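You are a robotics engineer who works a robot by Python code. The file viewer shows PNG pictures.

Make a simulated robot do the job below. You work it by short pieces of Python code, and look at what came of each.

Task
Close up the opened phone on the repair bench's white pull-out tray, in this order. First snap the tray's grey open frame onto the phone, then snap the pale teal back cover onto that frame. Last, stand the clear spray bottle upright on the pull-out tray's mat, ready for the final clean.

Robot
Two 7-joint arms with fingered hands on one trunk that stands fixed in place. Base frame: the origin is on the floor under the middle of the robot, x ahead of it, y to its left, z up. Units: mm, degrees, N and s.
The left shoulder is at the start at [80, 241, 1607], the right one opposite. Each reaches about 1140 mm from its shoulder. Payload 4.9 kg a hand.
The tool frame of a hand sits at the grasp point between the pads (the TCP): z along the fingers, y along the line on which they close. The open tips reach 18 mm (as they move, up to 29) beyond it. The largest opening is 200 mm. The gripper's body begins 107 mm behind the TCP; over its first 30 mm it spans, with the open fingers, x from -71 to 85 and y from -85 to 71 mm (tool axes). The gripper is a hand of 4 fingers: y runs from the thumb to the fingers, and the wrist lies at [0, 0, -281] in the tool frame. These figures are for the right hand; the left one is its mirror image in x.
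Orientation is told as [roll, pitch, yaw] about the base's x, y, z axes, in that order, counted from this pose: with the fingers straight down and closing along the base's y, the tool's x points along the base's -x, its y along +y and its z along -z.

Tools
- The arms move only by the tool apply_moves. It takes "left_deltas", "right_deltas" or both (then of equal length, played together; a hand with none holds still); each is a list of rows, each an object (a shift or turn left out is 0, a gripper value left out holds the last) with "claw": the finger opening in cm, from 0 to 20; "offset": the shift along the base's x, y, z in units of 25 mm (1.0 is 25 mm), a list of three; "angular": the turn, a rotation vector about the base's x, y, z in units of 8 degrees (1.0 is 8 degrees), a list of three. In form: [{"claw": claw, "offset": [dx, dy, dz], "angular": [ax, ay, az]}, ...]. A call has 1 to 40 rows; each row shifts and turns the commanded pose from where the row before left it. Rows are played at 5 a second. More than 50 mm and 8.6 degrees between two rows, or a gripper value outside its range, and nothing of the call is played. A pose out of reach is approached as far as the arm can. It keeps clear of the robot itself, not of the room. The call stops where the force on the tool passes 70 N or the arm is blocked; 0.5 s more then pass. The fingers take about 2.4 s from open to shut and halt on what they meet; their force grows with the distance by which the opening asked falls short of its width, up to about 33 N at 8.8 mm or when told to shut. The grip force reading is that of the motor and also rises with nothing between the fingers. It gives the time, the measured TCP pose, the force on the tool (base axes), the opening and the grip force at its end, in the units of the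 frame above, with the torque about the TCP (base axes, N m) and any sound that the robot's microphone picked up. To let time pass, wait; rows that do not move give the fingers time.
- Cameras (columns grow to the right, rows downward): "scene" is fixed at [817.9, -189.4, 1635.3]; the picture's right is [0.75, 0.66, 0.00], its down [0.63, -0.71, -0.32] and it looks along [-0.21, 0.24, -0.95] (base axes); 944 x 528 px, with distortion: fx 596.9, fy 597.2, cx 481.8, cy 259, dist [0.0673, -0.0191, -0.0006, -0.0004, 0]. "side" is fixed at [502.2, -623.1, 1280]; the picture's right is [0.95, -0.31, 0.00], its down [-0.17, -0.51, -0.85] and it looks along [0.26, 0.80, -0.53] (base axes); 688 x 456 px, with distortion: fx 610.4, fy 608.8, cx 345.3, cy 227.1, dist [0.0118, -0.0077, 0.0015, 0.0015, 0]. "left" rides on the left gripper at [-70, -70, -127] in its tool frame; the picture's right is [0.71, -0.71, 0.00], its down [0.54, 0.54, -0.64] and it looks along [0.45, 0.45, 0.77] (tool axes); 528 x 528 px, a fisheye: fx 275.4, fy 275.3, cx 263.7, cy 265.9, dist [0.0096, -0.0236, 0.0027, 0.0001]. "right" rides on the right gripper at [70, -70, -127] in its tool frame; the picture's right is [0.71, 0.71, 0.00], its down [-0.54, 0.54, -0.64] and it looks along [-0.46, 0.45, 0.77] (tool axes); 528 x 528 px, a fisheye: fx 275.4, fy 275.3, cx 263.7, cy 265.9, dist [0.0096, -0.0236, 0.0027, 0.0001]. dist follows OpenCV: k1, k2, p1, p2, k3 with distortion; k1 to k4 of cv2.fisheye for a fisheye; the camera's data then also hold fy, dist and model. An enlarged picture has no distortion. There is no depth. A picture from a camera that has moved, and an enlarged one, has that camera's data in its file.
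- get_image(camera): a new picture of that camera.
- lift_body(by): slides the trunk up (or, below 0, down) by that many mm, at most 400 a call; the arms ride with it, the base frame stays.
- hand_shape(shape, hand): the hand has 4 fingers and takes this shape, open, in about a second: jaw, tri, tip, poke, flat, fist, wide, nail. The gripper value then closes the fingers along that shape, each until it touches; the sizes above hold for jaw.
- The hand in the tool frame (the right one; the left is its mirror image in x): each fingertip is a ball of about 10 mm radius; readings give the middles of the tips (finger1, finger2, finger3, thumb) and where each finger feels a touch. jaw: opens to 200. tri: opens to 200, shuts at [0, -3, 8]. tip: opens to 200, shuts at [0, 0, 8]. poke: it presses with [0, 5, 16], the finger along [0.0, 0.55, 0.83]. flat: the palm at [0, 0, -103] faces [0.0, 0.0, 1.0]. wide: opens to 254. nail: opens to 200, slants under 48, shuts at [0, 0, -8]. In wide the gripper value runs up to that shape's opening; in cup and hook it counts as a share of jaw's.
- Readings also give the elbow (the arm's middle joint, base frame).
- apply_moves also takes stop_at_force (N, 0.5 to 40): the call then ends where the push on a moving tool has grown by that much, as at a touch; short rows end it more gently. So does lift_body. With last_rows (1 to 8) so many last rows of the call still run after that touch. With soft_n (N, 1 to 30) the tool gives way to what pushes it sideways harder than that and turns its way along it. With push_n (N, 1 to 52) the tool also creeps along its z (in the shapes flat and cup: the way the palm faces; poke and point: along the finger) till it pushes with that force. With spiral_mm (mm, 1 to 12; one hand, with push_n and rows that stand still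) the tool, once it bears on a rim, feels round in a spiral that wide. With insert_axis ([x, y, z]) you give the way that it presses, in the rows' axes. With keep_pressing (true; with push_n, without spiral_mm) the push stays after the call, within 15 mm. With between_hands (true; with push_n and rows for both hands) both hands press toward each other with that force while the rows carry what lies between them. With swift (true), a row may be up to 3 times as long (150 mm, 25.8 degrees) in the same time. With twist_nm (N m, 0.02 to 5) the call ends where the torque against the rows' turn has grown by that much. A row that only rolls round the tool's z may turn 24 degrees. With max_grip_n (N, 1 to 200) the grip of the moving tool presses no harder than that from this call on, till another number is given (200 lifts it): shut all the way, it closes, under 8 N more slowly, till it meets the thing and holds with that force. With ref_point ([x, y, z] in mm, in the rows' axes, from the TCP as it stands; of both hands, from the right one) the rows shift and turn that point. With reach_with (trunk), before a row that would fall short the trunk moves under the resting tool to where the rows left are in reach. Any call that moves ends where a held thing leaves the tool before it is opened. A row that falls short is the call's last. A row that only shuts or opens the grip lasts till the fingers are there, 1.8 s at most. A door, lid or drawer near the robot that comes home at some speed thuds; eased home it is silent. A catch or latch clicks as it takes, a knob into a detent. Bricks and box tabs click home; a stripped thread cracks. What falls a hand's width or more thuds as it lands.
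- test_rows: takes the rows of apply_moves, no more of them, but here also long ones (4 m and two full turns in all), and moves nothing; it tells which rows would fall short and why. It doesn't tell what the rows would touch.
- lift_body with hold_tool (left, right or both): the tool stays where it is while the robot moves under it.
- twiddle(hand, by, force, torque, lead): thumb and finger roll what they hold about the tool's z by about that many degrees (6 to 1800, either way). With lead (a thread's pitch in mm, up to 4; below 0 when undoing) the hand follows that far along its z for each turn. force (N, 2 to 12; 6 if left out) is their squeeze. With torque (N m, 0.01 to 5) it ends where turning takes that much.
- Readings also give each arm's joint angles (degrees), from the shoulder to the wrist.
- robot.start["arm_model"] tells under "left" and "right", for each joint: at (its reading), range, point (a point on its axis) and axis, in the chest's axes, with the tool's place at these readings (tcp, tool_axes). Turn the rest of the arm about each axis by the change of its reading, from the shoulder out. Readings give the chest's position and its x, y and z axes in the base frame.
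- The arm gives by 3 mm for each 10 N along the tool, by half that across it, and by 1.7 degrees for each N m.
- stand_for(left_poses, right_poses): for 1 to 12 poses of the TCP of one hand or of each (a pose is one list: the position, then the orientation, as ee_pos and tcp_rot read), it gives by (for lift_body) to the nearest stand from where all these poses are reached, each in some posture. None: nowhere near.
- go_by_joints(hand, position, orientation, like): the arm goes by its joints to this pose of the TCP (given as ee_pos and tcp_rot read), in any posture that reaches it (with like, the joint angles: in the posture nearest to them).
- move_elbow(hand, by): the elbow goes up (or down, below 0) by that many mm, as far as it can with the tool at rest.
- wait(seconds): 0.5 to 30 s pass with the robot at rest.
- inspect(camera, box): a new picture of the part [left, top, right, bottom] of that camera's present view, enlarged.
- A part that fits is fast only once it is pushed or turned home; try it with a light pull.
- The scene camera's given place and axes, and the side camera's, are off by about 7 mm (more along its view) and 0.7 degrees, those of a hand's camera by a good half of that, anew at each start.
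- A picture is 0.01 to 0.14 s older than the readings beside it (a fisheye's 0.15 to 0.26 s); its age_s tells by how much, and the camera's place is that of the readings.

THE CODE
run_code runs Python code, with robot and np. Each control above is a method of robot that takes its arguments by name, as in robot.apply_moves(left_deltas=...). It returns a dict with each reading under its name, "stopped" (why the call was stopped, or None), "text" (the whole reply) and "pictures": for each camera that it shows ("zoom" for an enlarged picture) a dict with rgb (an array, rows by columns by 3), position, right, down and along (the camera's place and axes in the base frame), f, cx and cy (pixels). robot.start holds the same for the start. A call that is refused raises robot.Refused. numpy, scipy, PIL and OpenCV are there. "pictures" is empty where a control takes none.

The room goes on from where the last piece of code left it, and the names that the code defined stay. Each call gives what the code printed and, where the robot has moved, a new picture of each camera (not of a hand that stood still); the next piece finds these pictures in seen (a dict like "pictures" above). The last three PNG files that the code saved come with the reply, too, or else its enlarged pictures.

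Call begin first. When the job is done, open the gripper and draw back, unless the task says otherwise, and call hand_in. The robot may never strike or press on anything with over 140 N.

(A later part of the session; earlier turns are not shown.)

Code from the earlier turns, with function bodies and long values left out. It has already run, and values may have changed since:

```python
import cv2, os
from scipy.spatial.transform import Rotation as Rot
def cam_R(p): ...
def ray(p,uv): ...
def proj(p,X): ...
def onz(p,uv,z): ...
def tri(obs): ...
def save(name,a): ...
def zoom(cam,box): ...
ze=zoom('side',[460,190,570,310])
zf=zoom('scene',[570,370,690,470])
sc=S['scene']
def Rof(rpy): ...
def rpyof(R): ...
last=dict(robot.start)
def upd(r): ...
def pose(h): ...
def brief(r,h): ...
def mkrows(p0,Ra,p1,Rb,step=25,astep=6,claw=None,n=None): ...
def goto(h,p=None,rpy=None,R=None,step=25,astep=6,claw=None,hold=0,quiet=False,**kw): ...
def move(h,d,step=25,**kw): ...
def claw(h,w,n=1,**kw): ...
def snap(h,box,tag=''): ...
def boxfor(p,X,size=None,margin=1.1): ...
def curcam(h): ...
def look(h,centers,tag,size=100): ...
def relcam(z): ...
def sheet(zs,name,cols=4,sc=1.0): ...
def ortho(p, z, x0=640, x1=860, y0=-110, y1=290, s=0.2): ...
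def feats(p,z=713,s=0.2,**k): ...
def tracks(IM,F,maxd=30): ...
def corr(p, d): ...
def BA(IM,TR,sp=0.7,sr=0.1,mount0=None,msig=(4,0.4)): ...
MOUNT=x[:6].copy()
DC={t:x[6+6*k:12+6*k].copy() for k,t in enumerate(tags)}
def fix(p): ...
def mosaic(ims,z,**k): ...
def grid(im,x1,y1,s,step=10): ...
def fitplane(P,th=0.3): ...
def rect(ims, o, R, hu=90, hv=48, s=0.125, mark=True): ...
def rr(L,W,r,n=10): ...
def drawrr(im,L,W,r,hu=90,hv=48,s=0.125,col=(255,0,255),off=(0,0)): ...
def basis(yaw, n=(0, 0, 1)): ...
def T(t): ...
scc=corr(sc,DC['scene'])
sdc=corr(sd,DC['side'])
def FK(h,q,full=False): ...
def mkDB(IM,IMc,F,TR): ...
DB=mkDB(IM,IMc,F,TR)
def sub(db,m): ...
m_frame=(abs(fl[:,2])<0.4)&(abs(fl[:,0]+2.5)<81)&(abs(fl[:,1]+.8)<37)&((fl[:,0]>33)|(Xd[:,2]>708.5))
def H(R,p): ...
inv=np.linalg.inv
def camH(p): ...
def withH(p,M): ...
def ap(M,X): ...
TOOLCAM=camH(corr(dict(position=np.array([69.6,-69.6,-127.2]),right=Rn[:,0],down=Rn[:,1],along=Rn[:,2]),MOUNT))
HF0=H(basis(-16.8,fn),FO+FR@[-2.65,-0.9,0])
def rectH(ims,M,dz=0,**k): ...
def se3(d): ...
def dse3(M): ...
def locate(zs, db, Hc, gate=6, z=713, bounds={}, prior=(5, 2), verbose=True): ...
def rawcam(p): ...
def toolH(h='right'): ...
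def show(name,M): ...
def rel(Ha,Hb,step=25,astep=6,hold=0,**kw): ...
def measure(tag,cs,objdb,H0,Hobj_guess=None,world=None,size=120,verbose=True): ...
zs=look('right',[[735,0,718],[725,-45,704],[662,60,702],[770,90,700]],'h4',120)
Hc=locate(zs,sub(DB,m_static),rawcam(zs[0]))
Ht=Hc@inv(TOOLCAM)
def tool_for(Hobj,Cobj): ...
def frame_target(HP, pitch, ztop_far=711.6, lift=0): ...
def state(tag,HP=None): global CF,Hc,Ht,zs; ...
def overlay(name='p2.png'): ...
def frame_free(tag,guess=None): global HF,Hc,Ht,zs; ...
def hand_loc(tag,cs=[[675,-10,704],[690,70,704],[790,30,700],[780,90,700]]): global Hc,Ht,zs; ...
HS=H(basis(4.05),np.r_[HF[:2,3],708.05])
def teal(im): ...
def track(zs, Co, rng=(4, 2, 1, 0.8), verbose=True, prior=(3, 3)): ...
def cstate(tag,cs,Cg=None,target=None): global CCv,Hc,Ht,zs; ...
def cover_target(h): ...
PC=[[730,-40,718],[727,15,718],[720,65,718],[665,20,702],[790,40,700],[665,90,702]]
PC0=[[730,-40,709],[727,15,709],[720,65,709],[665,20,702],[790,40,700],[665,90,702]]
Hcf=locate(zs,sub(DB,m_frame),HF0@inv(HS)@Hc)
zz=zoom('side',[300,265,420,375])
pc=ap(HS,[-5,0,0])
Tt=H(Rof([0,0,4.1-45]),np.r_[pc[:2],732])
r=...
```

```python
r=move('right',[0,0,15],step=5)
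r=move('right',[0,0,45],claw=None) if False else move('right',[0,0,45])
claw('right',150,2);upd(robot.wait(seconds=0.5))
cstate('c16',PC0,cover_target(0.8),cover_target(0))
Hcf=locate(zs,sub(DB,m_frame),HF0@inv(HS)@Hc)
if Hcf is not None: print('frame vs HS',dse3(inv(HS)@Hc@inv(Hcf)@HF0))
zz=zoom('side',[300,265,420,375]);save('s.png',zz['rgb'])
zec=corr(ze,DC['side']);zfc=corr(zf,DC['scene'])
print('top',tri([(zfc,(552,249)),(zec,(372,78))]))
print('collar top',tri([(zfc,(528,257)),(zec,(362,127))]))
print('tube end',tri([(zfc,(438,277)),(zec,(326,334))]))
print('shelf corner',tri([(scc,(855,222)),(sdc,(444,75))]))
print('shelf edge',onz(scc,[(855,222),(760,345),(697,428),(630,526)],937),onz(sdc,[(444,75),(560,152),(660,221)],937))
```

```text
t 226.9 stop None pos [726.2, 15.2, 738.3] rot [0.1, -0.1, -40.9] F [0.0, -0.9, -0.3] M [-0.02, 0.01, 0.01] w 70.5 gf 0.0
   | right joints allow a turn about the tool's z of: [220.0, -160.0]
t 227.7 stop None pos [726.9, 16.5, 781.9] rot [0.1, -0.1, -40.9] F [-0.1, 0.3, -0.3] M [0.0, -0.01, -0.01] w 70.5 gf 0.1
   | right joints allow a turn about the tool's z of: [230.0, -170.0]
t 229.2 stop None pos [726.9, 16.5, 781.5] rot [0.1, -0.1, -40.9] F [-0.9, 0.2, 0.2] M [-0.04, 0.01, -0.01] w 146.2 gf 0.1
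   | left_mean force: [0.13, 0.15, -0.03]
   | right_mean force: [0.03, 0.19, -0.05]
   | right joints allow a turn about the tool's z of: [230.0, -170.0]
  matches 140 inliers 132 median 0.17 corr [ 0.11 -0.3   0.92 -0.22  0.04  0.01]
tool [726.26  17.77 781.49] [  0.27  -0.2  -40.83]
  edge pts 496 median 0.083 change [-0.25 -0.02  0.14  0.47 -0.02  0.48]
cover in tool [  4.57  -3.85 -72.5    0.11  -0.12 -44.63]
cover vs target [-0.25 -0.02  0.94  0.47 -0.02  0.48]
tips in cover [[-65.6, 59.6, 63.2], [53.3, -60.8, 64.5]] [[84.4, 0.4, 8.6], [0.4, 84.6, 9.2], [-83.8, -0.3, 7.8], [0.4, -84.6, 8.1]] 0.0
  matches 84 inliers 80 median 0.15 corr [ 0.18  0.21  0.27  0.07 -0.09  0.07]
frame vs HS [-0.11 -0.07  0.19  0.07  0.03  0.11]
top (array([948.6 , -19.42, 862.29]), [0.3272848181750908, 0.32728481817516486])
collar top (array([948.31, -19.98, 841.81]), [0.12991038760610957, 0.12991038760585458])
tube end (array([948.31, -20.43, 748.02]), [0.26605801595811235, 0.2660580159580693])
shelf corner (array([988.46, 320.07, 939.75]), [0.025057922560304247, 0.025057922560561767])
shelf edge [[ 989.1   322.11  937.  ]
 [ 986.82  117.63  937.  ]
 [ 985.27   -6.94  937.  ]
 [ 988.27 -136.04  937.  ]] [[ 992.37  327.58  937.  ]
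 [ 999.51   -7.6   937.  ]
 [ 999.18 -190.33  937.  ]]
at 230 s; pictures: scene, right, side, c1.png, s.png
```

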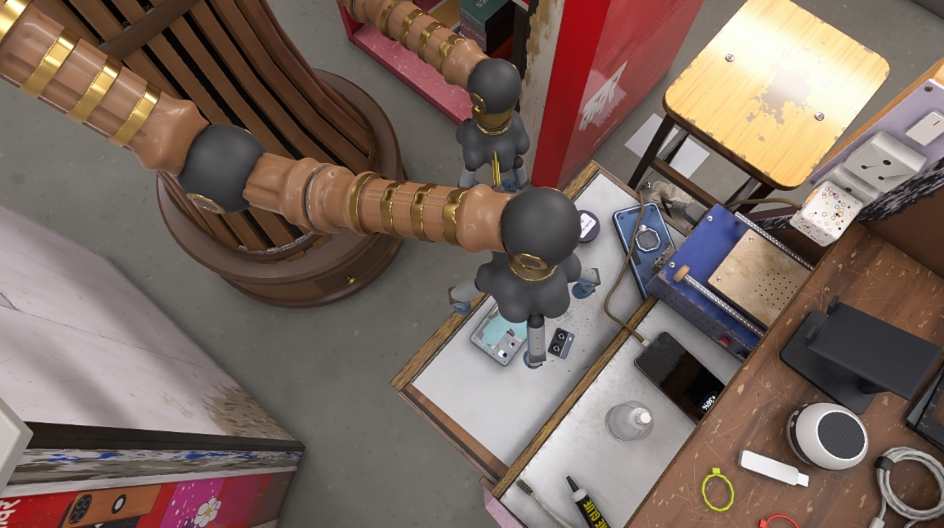

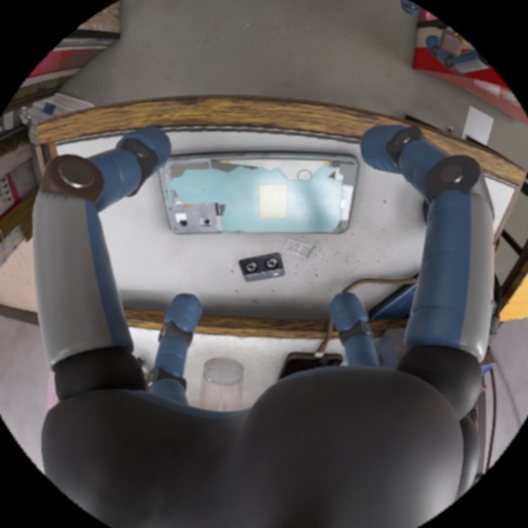

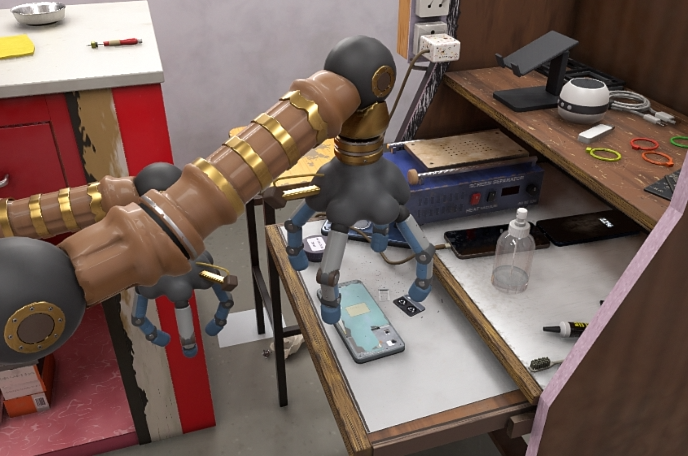

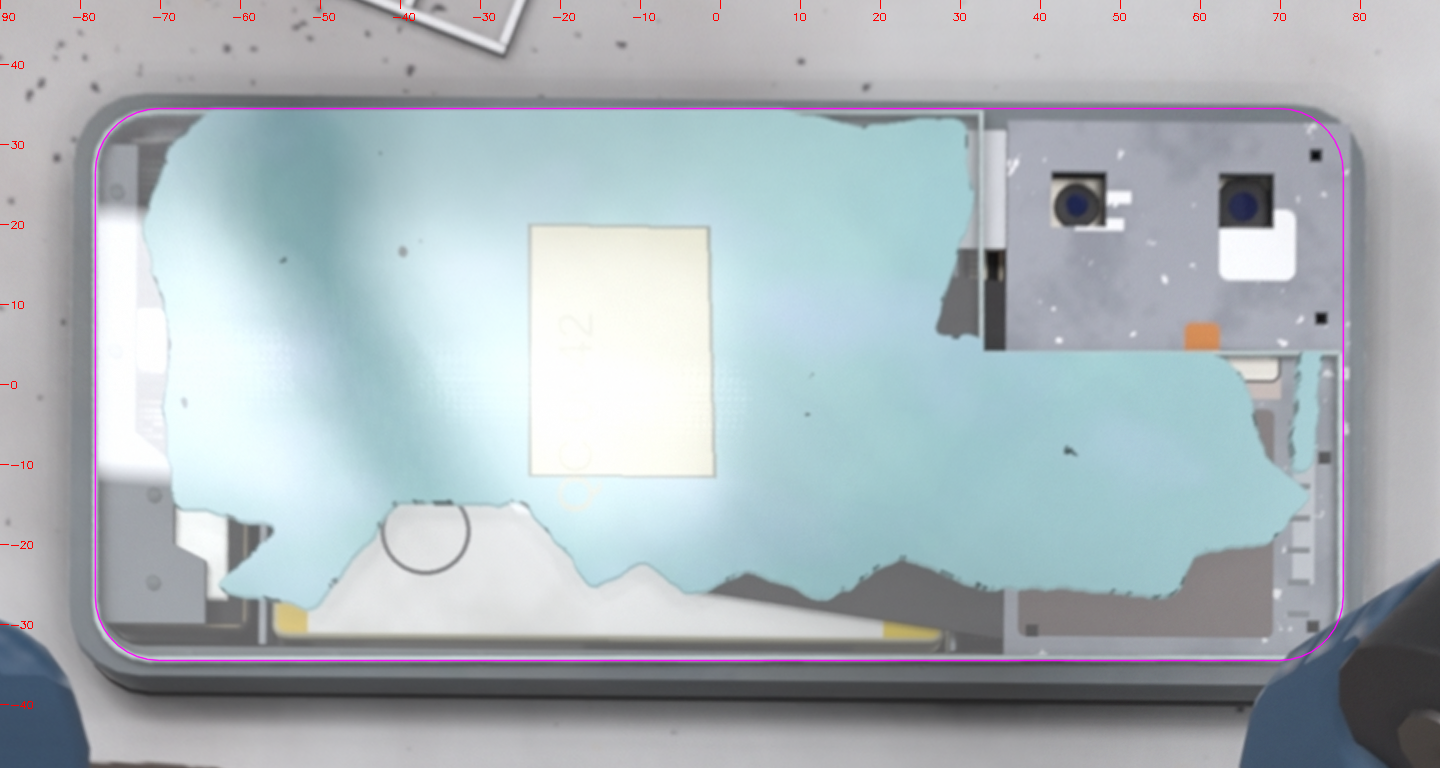

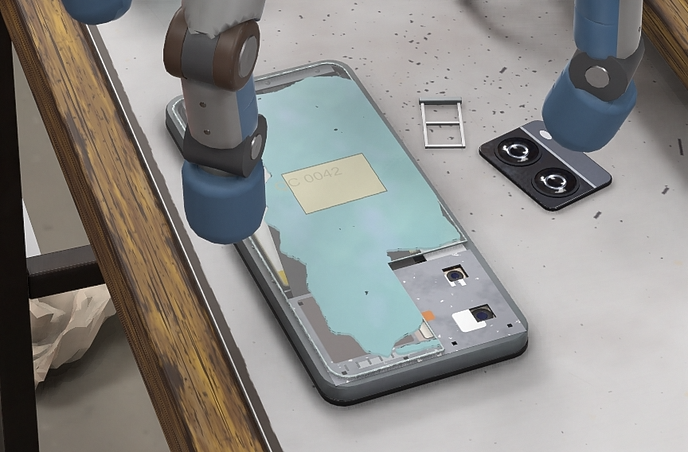

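```python
def circ(c,r,z,ax=None):
    t=np.linspace(0,2*np.pi,60);return np.c_[c[0]+r*np.cos(t),c[1]+r*np.sin(t),np.full(60,z)]
def drawP(p,Ls,col=(255,0,255)):
    im=p['rgb'].copy()
    for L in Ls: cv2.polylines(im,[np.round(proj(p,L)*16).astype(np.int32)],False,col,1,cv2.LINE_AA,4)
    return im
B0=np.array([948.4,-20])
Ls=[circ(B0,25,741),circ(B0,25,780),circ(B0,25,812),circ(B0,12.5,842),circ(B0,12.5,828)]
sheet([drawP(zec,Ls),drawP(zfc,Ls)[:,150:838]],'b.png',2)
RB=Rot.from_euler('y',-20,degrees=True).as_matrix()@Rof([0,0,-45]);print(rpyof(RB),RB[:,2])
r=goto('right',[740,-20,815],R=RB,claw=120)
print(robot.test_rows(right_deltas=[{'offset':[(945-740)/25,0,-0.5]},{'offset':[0,0,0.6]},{'offset':[-7,-4,0]},{'offset':[0,0,-2.2]}])['text'])
r=goto('right',[820,-20,810],R=RB);print(r['right_joint angles'],r['right_elbow'])
```

```text
[ 14.43 -14.   -46.78] [ 0.34  0.   -0.94]
t 231.1 stop None pos [739.2, -20.2, 817.5] rot [14.5, -13.9, -46.7] F [-0.3, -0.8, 0.6] M [0.02, 0.03, -0.02] w 119.9 gf 0.1
   | right joints allow a turn about the tool's z of: [260.0, -220.0]
every row is in reach
right fingertips at the last pose, as now bent (base frame): [[727.0, -72.0, 739.0], [819.0, -72.0, 772.0], [819.0, -169.0, 773.0], [727.0, -170.0, 739.0]]
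t 232.4 stop None pos [821.0, -20.7, 809.9] rot [14.2, -14.0, -46.7] F [0.1, -0.2, 0.4] M [-0.02, -0.02, -0.03] w 119.9 gf 0.0
   | right joints allow a turn about the tool's z of: [240.0, -200.0]
[-15.3, 34.3, -5.5, 80.5, -3.8, -95.9, -25.7] [358.2, -162.5, 942.3]
at 232 s; pictures: scene, right, side, b.png
```

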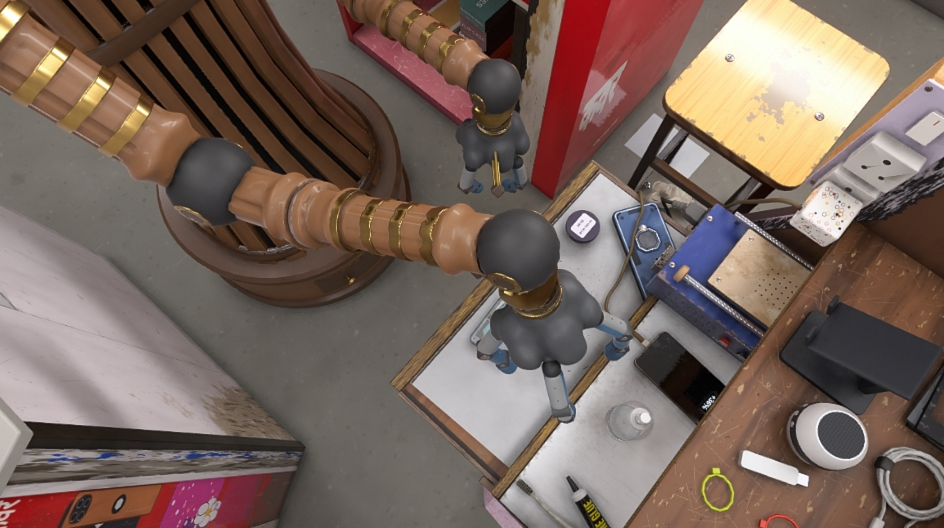

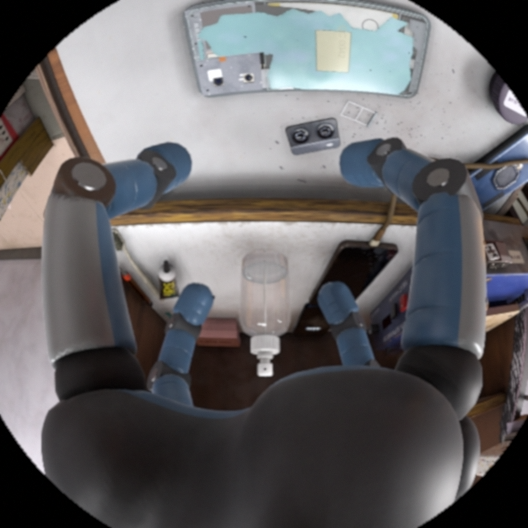

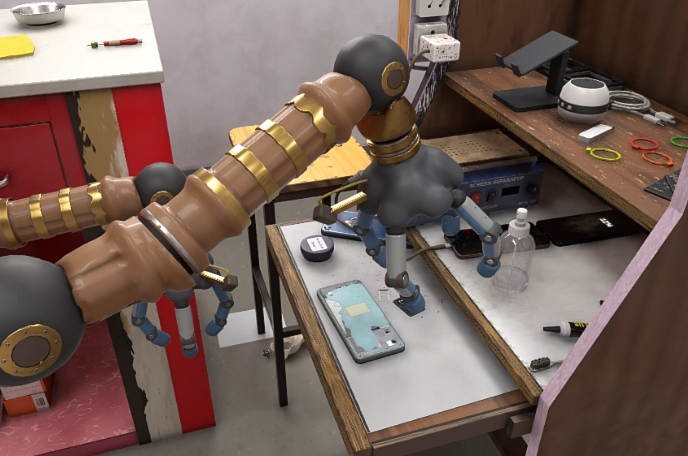

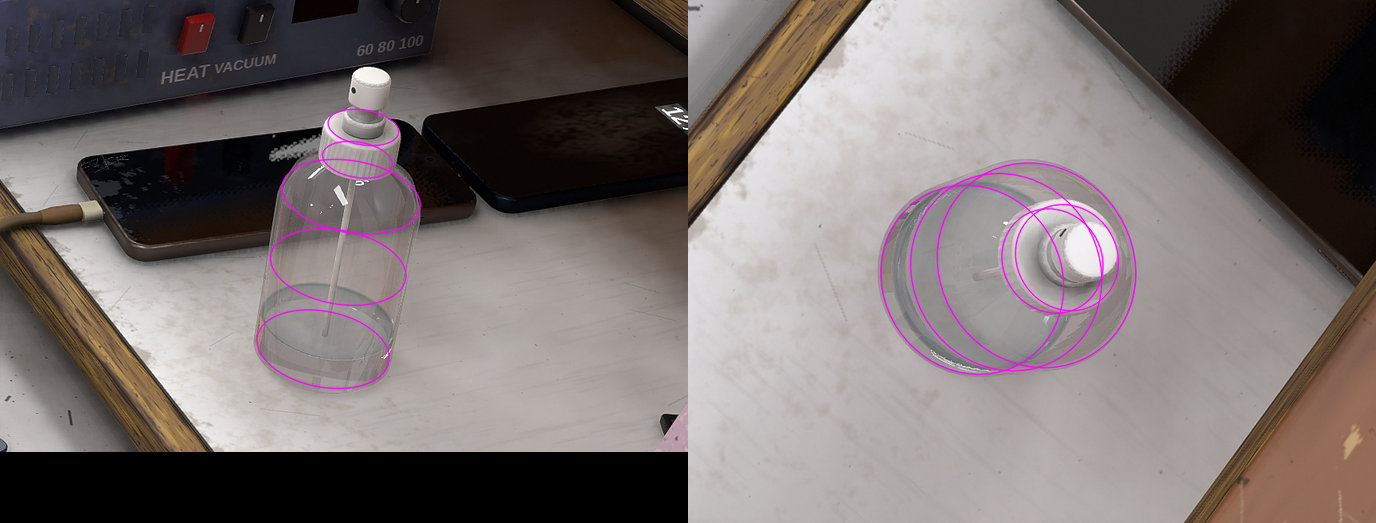

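```python
zb_=snap('right',[205,235,325,385],'b0');cb=corr(zb_,MOUNT)
Ls=[circ(B0,26,739),circ(B0,26,780),circ(B0,26,806),circ(B0,13,842),circ(B0,13,828)]
im1=drawP(cb,Ls)
r=goto('right',[880,-20,800],R=RB,step=15)
r=goto('right',[945.7,-20,795.5],R=RB,step=5,stop_at_force=4);upd(robot.wait(seconds=0.5))
p_=curcam('right');cb=corr(p_,MOUNT);print(dse3(inv(H(RB,[945.7,-20,795.5]))@camH(cb)@inv(TOOLCAM)))
print(ap(toolH(),last['right_fingertips']))
zz=zoom('side',[420,110,620,320])
sheet([im1,drawP(cb,Ls),zz['rgb']],'b.png',3)
```

```text
t 233.6 stop None pos [881.0, -20.4, 799.0] rot [14.2, -14.0, -46.7] F [-0.4, -0.3, 1.0] M [-0.03, -0.02, 0.01] w 119.9 gf 0.2
   | right joints allow a turn about the tool's z of: [220.0, -180.0]
t 236.6 stop None pos [944.8, -19.1, 795.2] rot [14.7, -14.1, -46.9] F [0.5, 0.1, 0.2] M [0.02, -0.01, 0.0] w 119.9 gf 0.1
   | right joints allow a turn about the tool's z of: [210.0, -160.0]
[ 1.85 -0.21  0.45 -0.42  0.04  0.1 ]
[[902.76  30.04 771.75]
 [993.96  29.45 804.01]
 [994.03 -67.42 804.14]
 [901.19 -69.38 770.2 ]]
at 237 s; pictures: scene, right, side
```

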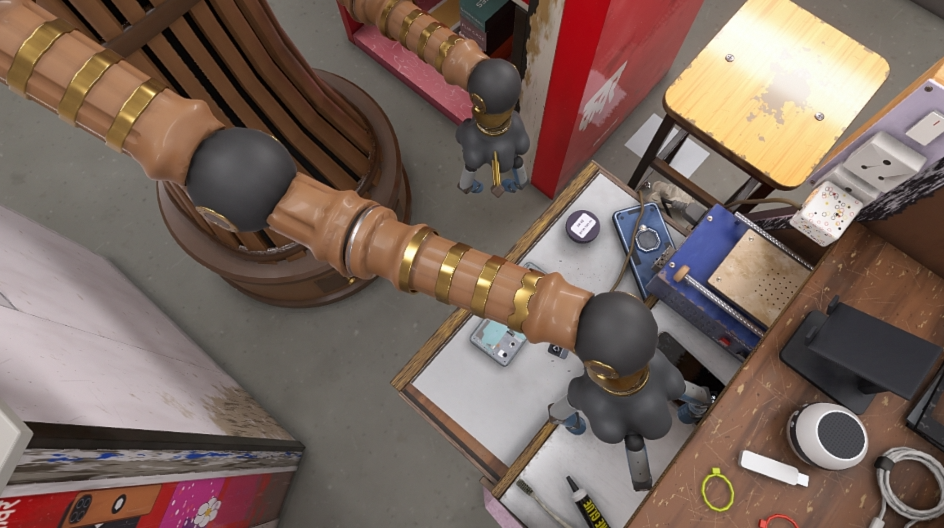

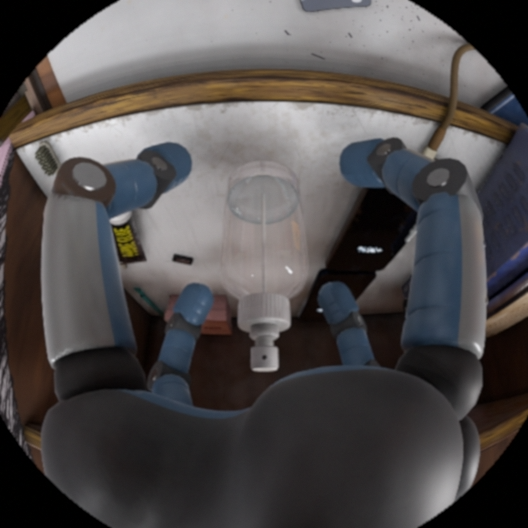

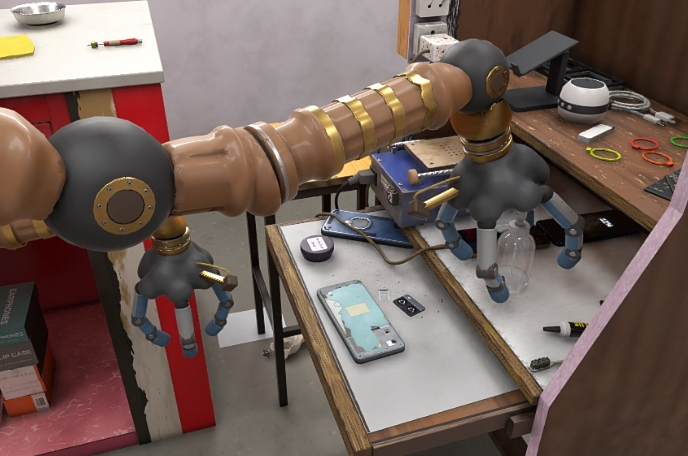

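```python
claw('right',70,1)
claw('right',60,1)
r=claw('right',44,4,max_grip_n=8);print(r['right_fingertips'])
upd(robot.wait(seconds=0.7))
def bottle_view(c,z0,name='b.png'):
    Ls=[circ(c,26,z0),circ(c,26,z0+41),circ(c,26,z0+67),circ(c,13,z0+103),circ(c,13,z0+89),np.array([[*c,z0],[*c,z0+123]])]
    zh=corr(zoom('right',[150,145,385,385]),MOUNT)
    uv=proj(sdc,[[*c,z0+60]])[0];zs_=corr(zoom('side',[uv[0]-70,uv[1]-70,uv[0]+70,uv[1]+70]),DC['side'])
    sheet([drawP(zh,Ls),drawP(zs_,Ls)],name,2);return zh,zs_
zh,zs_=bottle_view(B0,739)
```

```text
t 238.8 stop None pos [944.9, -19.0, 795.4] rot [14.7, -14.0, -46.8] F [0.4, 0.2, -0.6] M [0.02, 0.0, -0.06] w 71.3 gf 0.0
   | left_mean force: [-0.02, -0.08, 0.08]
   | right_mean force: [0.03, 0.14, -0.12]
   | right joints allow a turn about the tool's z of: [210.0, -160.0]
t 239.9 stop None pos [944.9, -19.0, 795.4] rot [14.7, -14.0, -46.8] F [0.6, -0.1, -0.4] M [0.0, 0.04, 0.01] w 61.0 gf 0.1
   | left_mean force: [-0.16, 0.1, 0.01]
   | right_mean force: [-0.07, -0.23, -0.17]
   | right joints allow a turn about the tool's z of: [210.0, -160.0]
t 241.1 stop None pos [944.9, -19.0, 795.2] rot [14.8, -13.9, -46.9] F [0.0, 0.6, 0.4] M [0.0, -0.01, 0.03] w 51.5 gf 8.1
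   | left_mean force: [0.14, 0.14, 0.04]
   | right_mean force: [-0.04, 0.1, 0.21]
   | right_touch: [[26.2, -0.5, 9.0], [-1.4, 26.6, 5.5], [-26.9, 1.0, 5.2], [0.5, -26.9, 9.2]]
   | right joints allow a turn about the tool's z of: [210.0, -160.0]
[[33.1, -0.8, 6.9], [-0.3, 33.8, 7.2], [-34.2, 0.1, 6.8], [-0.1, -33.6, 7.6]]
at 242 s; pictures: scene, right, side, b.png
```

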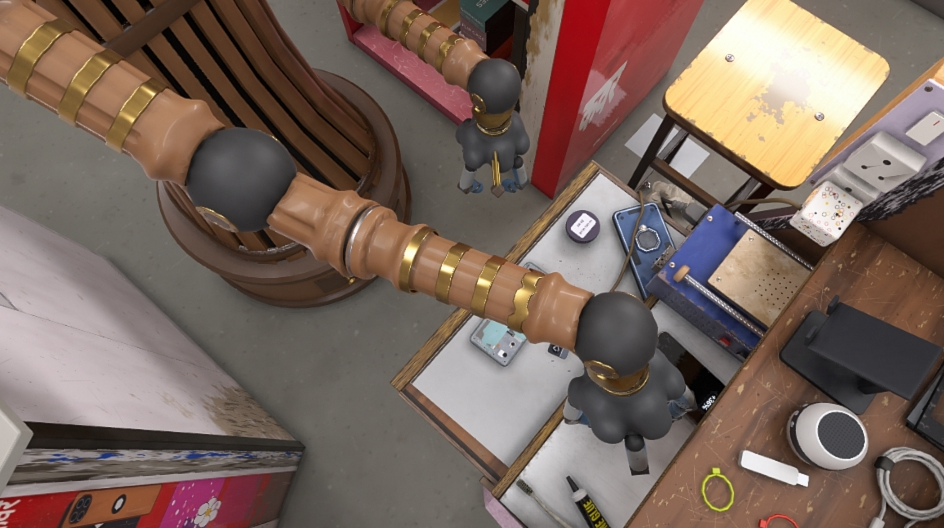

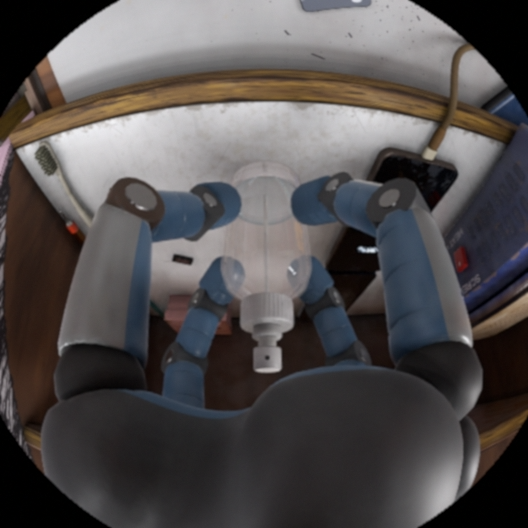

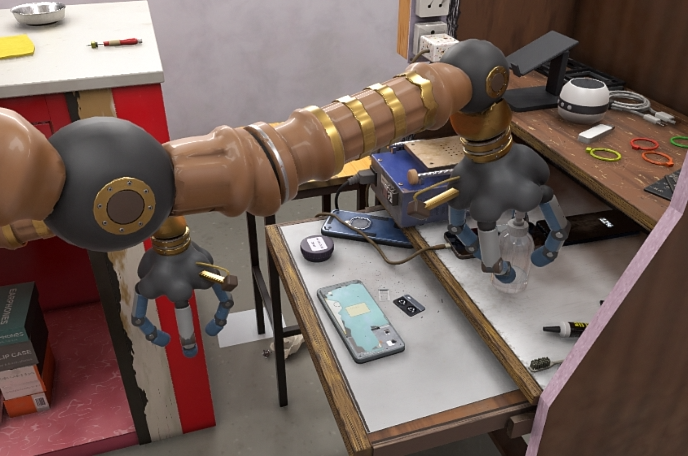

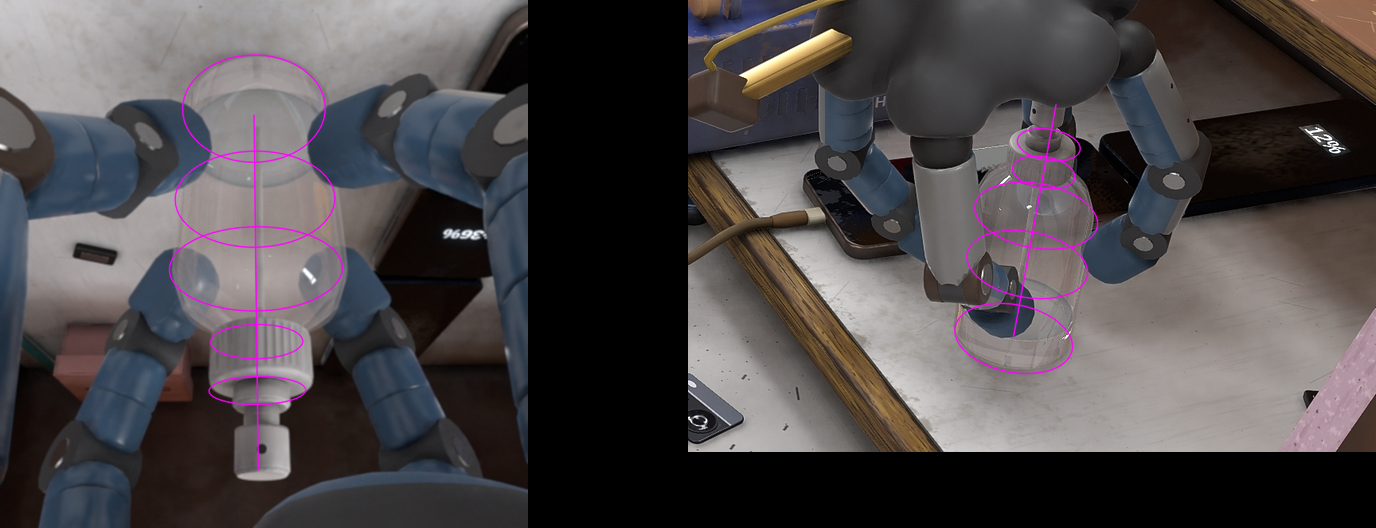

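```python
r=move('right',[-4,0,12],step=3,stop_at_force=6);upd(robot.wait(seconds=1.0));brief(last,'right')
zh,zs_=bottle_view(B0+[-4,0],751)
```

```text
t 243.2 stop None pos [940.8, -19.3, 807.2] rot [15.0, -14.0, -46.8] F [0.7, 0.7, 0.1] M [-0.01, -0.02, 0.01] w 51.5 gf 8.0
   | right_touch: [[25.7, -0.7, 8.9], [-0.9, 26.4, 5.7], [-26.8, 1.5, 5.4], [0.7, -27.0, 8.4]]
   | right joints allow a turn about the tool's z of: [220.0, -160.0]
t 244.2 stop None pos [940.8, -19.2, 807.0] rot [15.0, -14.0, -46.8] F [-0.1, 0.2, -0.5] M [0.0, -0.02, 0.02] w 51.5 gf 7.8
   | left_mean force: [0.06, -0.03, 0.1]
   | right_mean force: [-0.02, -0.07, -0.46]
   | right_touch: [[25.5, -1.5, 8.9], [-0.9, 27.1, 6.2], [-26.9, 2.2, 5.6], [1.7, -27.1, 9.1]]
at 244 s; pictures: scene, right, side, b.png
```

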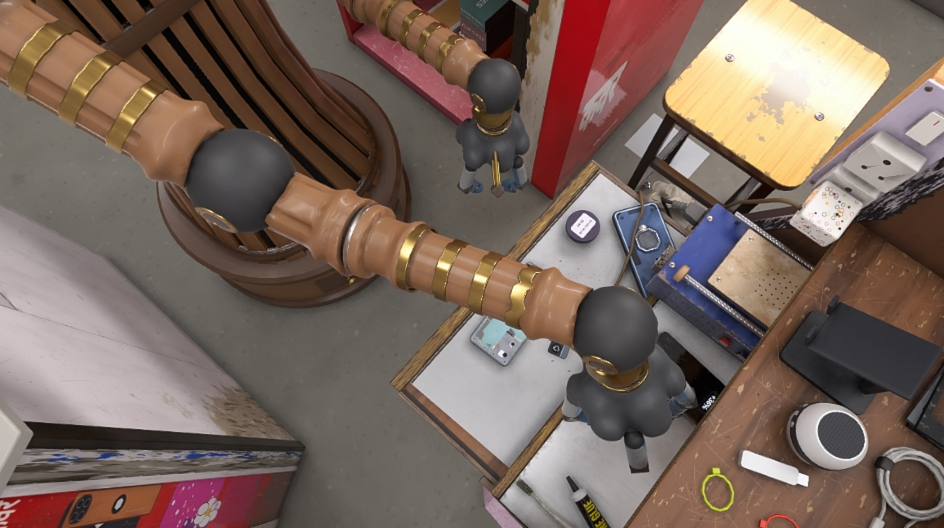

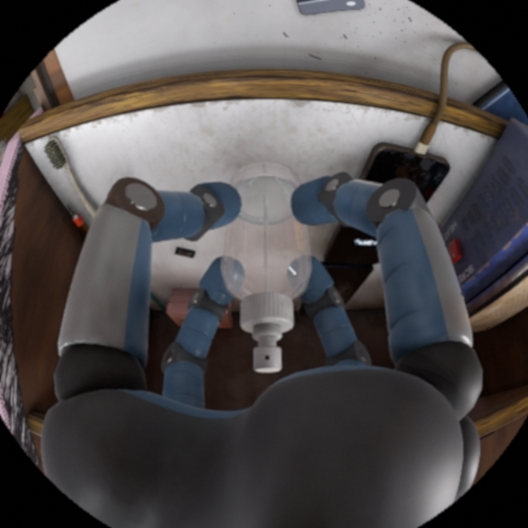

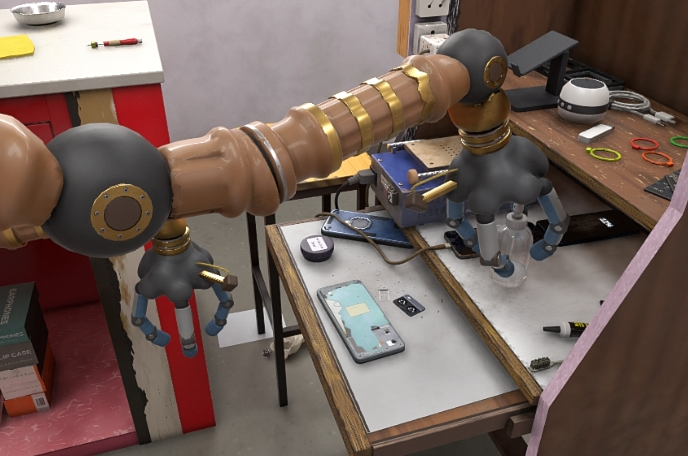

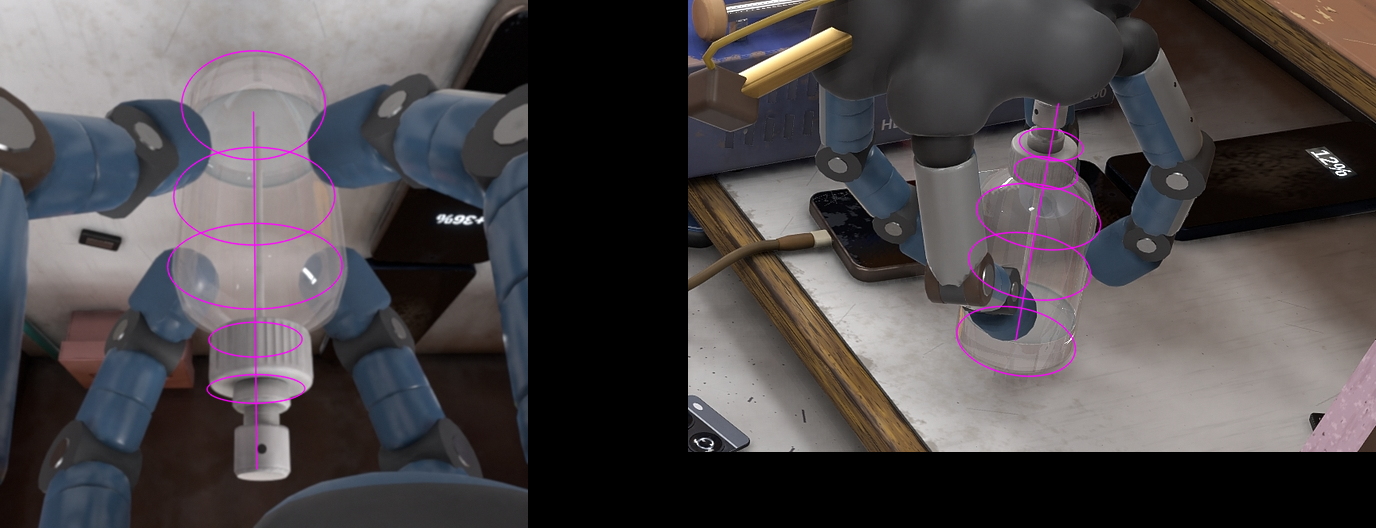

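```python
r=move('right',[-25,0,15],step=8)
r=move('right',[-110,0,0],step=15)
RB2=Rot.from_euler('y',2,degrees=True).as_matrix()@RB
r=goto('right',[772,-118,815],R=RB2,step=15)
r=goto('right',[772,-118,772],R=RB2,step=10);upd(robot.wait(seconds=0.7))
p,_=pose('right')
zh,zs_=bottle_view(p[:2]+[2.5,0],p[2]-56.5)
```

```text
t 245.4 stop None pos [915.8, -20.5, 821.5] rot [15.0, -14.0, -46.8] F [0.7, -0.6, -1.2] M [0.01, 0.02, 0.03] w 50.9 gf 8.3
   | right_touch: [[26.1, -0.4, 9.2], [-2.2, 26.8, 5.7], [-27.3, 0.7, 6.3], [1.4, -27.2, 8.7]]
   | right joints allow a turn about the tool's z of: [220.0, -160.0]
t 247.5 stop None pos [806.4, -20.6, 822.1] rot [15.1, -14.1, -46.8] F [-0.4, 0.1, -1.3] M [-0.04, 0.01, 0.0] w 50.9 gf 7.8
   | right_touch: [[26.6, -1.8, 9.2], [-1.0, 25.9, 6.2], [-27.3, 1.0, 5.8], [1.0, -27.6, 9.4]]
   | right joints allow a turn about the tool's z of: [240.0, -200.0]
t 249.3 stop None pos [771.3, -117.5, 814.1] rot [12.8, -12.5, -46.5] F [-0.9, 0.9, -0.1] M [-0.01, 0.0, -0.02] w 50.9 gf 7.1
   | right_touch: [[26.4, -1.9, 7.9], [-1.1, 26.9, 6.0], [-27.1, 0.4, 5.9], [1.1, -28.2, 8.9]]
   | right joints allow a turn about the tool's z of: [260.0, -200.0]
t 250.8 stop None pos [773.4, -118.0, 772.0] rot [12.7, -12.5, -46.6] F [0.1, 0.4, -0.6] M [-0.01, 0.01, 0.0] w 50.9 gf 8.3
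   | right_touch: [[25.6, -1.1, 9.5], [-1.0, 27.7, 6.3], [-26.7, 0.9, 6.1], [0.5, -27.5, 9.0]]
   | right joints allow a turn about the tool's z of: [270.0, -150.0]
at 251 s; pictures: scene, right, side, b.png
```

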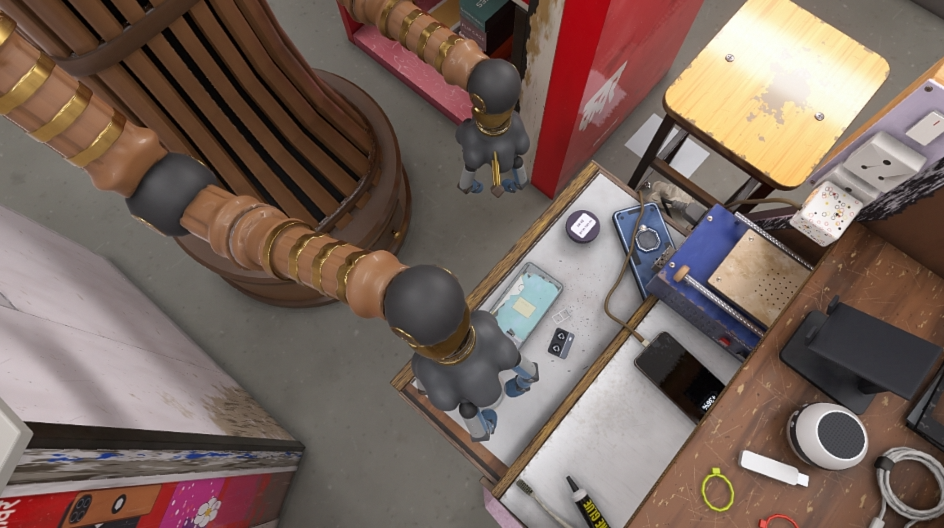

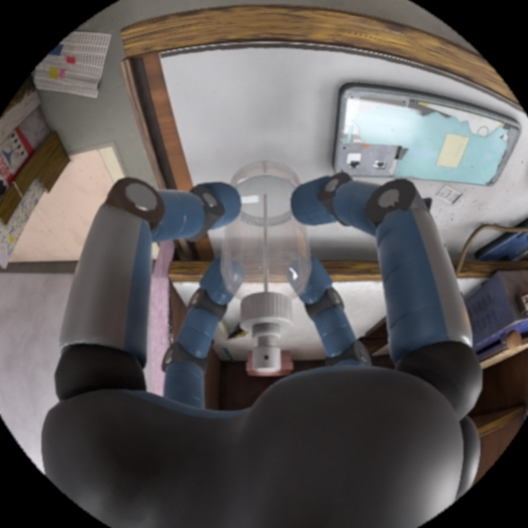

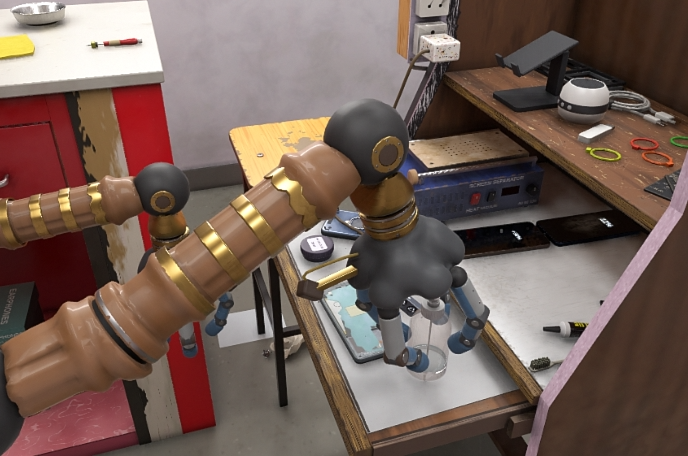

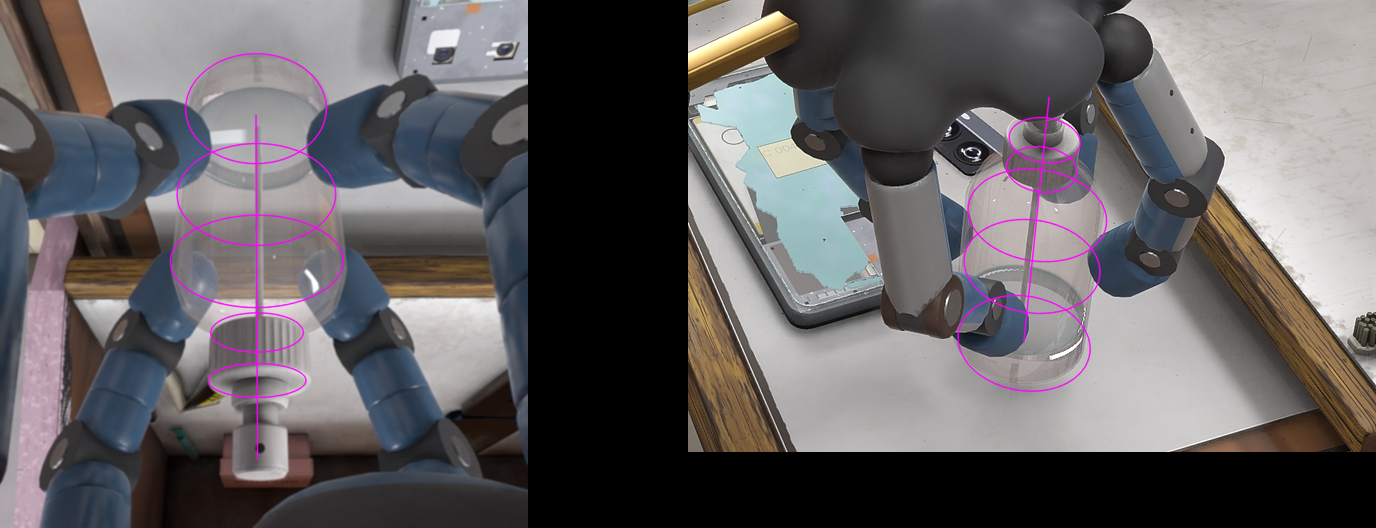

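```python
r=move('right',[0,0,-10],step=3)
r=move('right',[0,0,-10],step=0.8,stop_at_force=2.5)
if r['stopped']:
    upd(robot.wait(seconds=0.5))
    claw('right',54,1);claw('right',62,1);claw('right',100,2);upd(robot.wait(seconds=0.7))
    p,_=pose('right');zh,zs_=bottle_view(p[:2]+[2.5,0],700)
```

```text
t 252.7 stop None pos [773.0, -118.7, 763.0] rot [12.7, -12.5, -46.5] F [-0.1, 0.2, -0.9] M [-0.03, -0.01, 0.01] w 50.9 gf 8.2
   | right_touch: [[25.5, -1.1, 9.7], [-1.2, 27.0, 5.6], [-27.6, 0.6, 6.5], [1.5, -25.6, 8.6]]
   | right joints allow a turn about the tool's z of: [270.0, -150.0]
t 255.0 stop stopped in row 9 (right hand): the force on the tool changed by as much as was asked; the commanded pose now lies on the row's line, as far along as the tool got pos [772.3, -118.2, 758.5] rot [12.7, -12.5, -46.6] F [-0.1, 0.2, 1.1] M [0.02, -0.05, -0.01] w 51.3 gf 7.9
   | right_touch: [[26.3, -0.3, 8.6], [-1.1, 27.0, 5.4], [-26.9, 0.7, 5.7], [0.2, -27.8, 8.8]]
   | right joints allow a turn about the tool's z of: [270.0, -150.0]
   | stopped in row 9 (right hand): the force on the tool changed by as much as was asked; the commanded pose now lies on the row's line, as far along as the tool got
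t 256.0 stop None pos [772.3, -118.2, 758.7] rot [12.7, -12.4, -46.6] F [-0.2, 1.2, 1.0] M [0.01, -0.02, 0.04] w 53.0 gf 0.0
   | left_mean force: [0.27, -0.15, -0.12]
   | right_mean force: [-0.15, 0.55, 0.71]
   | right_touch: [[26.7, -1.7, 8.4], [-1.2, 26.5, 5.5], [-26.7, 1.3, 6.2], [1.2, -27.2, 10.6]]
   | right joints allow a turn about the tool's z of: [270.0, -150.0]
t 256.9 stop None pos [772.4, -118.3, 758.4] rot [12.7, -12.6, -46.5] F [-0.1, 0.2, 0.7] M [0.02, 0.01, 0.0] w 62.3 gf 0.1
   | left_mean force: [-0.17, -0.04, -0.05]
   | right_mean force: [-0.03, -0.05, 0.17]
   | right joints allow a turn about the tool's z of: [270.0, -150.0]
t 258.1 stop None pos [772.4, -118.3, 758.4] rot [12.7, -12.6, -46.5] F [0.1, -0.3, -0.8] M [-0.01, -0.01, 0.0] w 99.5 gf 0.1
   | left_mean force: [0.17, -0.24, 0.24]
   | right_mean force: [0.05, 0.1, -0.01]
   | right joints allow a turn about the tool's z of: [270.0, -150.0]
at 259 s; pictures: scene, right, side, b.png
```

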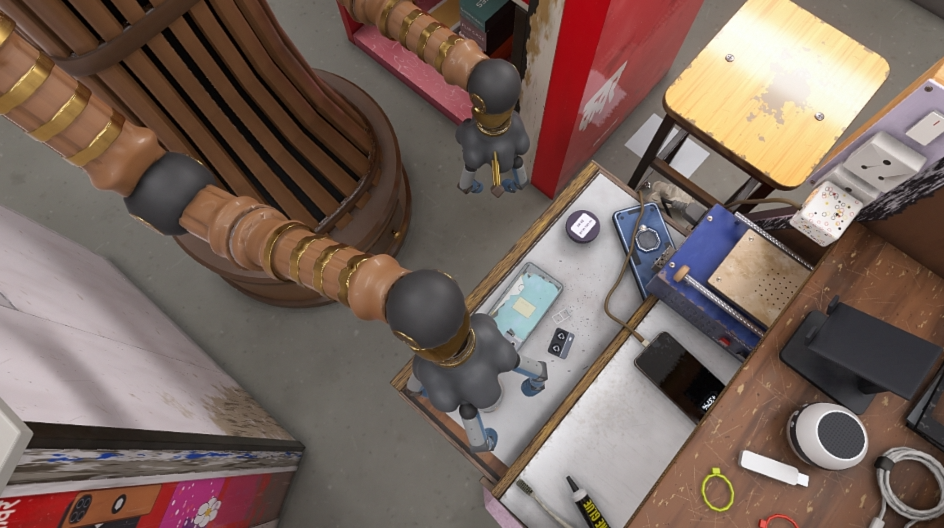

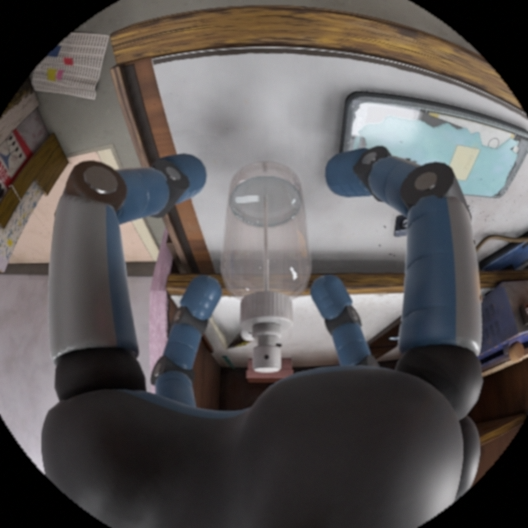

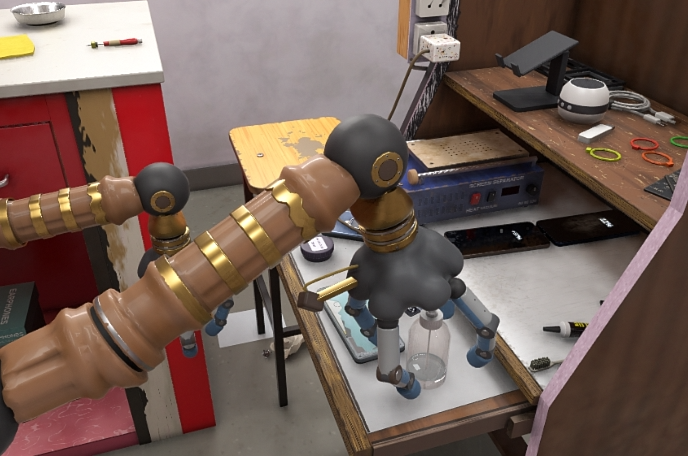

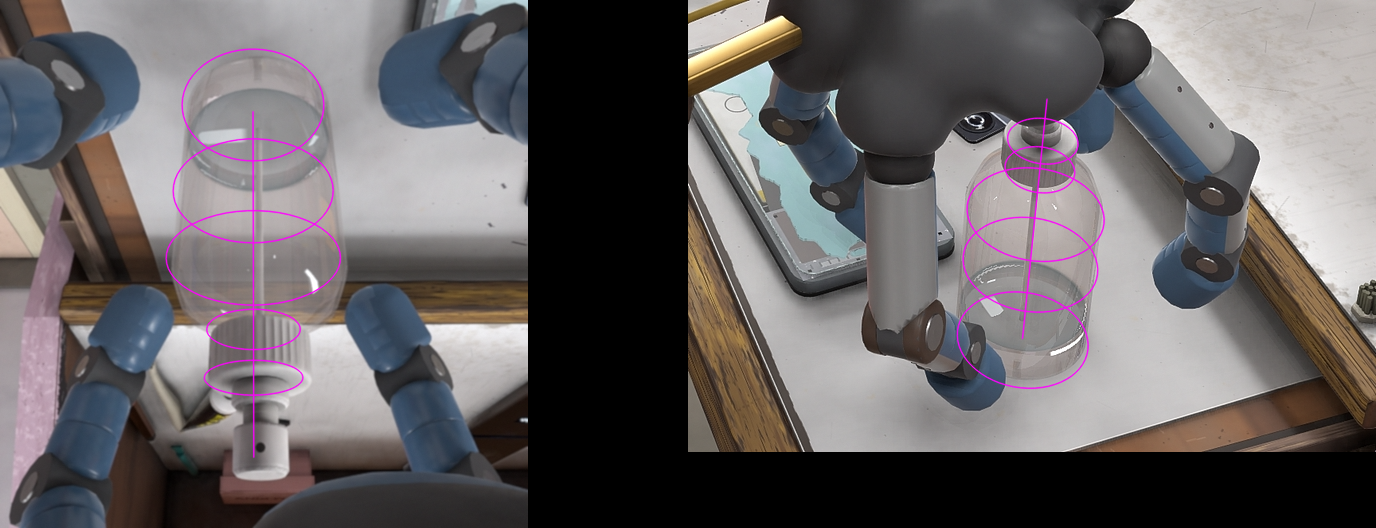

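```python
r=upd(robot.lift_body(by=200));brief(r,'right')
r=goto('right',[560,-240,950],R=RB2,claw=200,step=25)
upd(robot.wait(seconds=2))
z1=zoom('scene',[400,160,680,470]);z2=zoom('side',[270,210,530,440])
n_=robot.get_image(camera='scene')['pictures']['scene'];m_=robot.get_image(camera='side')['pictures']['side']
d1=np.abs(cv2.GaussianBlur(n_['rgb'],(0,0),1).astype(int)-cv2.GaussianBlur(sc['rgb'],(0,0),1)).max(2)
save('diff.png',np.clip(d1*3,0,255));save('z1.png',z1['rgb']);save('z2.png',z2['rgb'])
z3=corr(zoom('scene',[460,250,600,380]),DC['scene'])
Co=track([z3],inv(camH(z3))@cover_target(0.8),prior=(1,0.3));print(dse3(inv(cover_target(0))@camH(z3)@Co))
```

```text
t 261.9 stop None pos [771.2, -117.7, 957.7] rot [12.8, -12.5, -46.6] F [0.3, 0.4, -0.4] M [-0.01, -0.02, 0.0] w 99.5 gf 0.0
t 264.3 stop None pos [560.7, -239.8, 950.9] rot [13.0, -12.7, -46.6] F [0.2, 0.5, -0.4] M [0.02, -0.04, 0.0] w 199.0 gf 0.1
   | right joints allow a turn about the tool's z of: [210.0, -120.0]
  edge pts 532 median 0.099 change [-0.25 -0.    0.75 -0.09  0.2   0.47]
[-0.25 -0.    1.55 -0.09  0.2   0.47]
at 266 s; pictures: scene, right, left, side, diff.png, z1.png, z2.png
```

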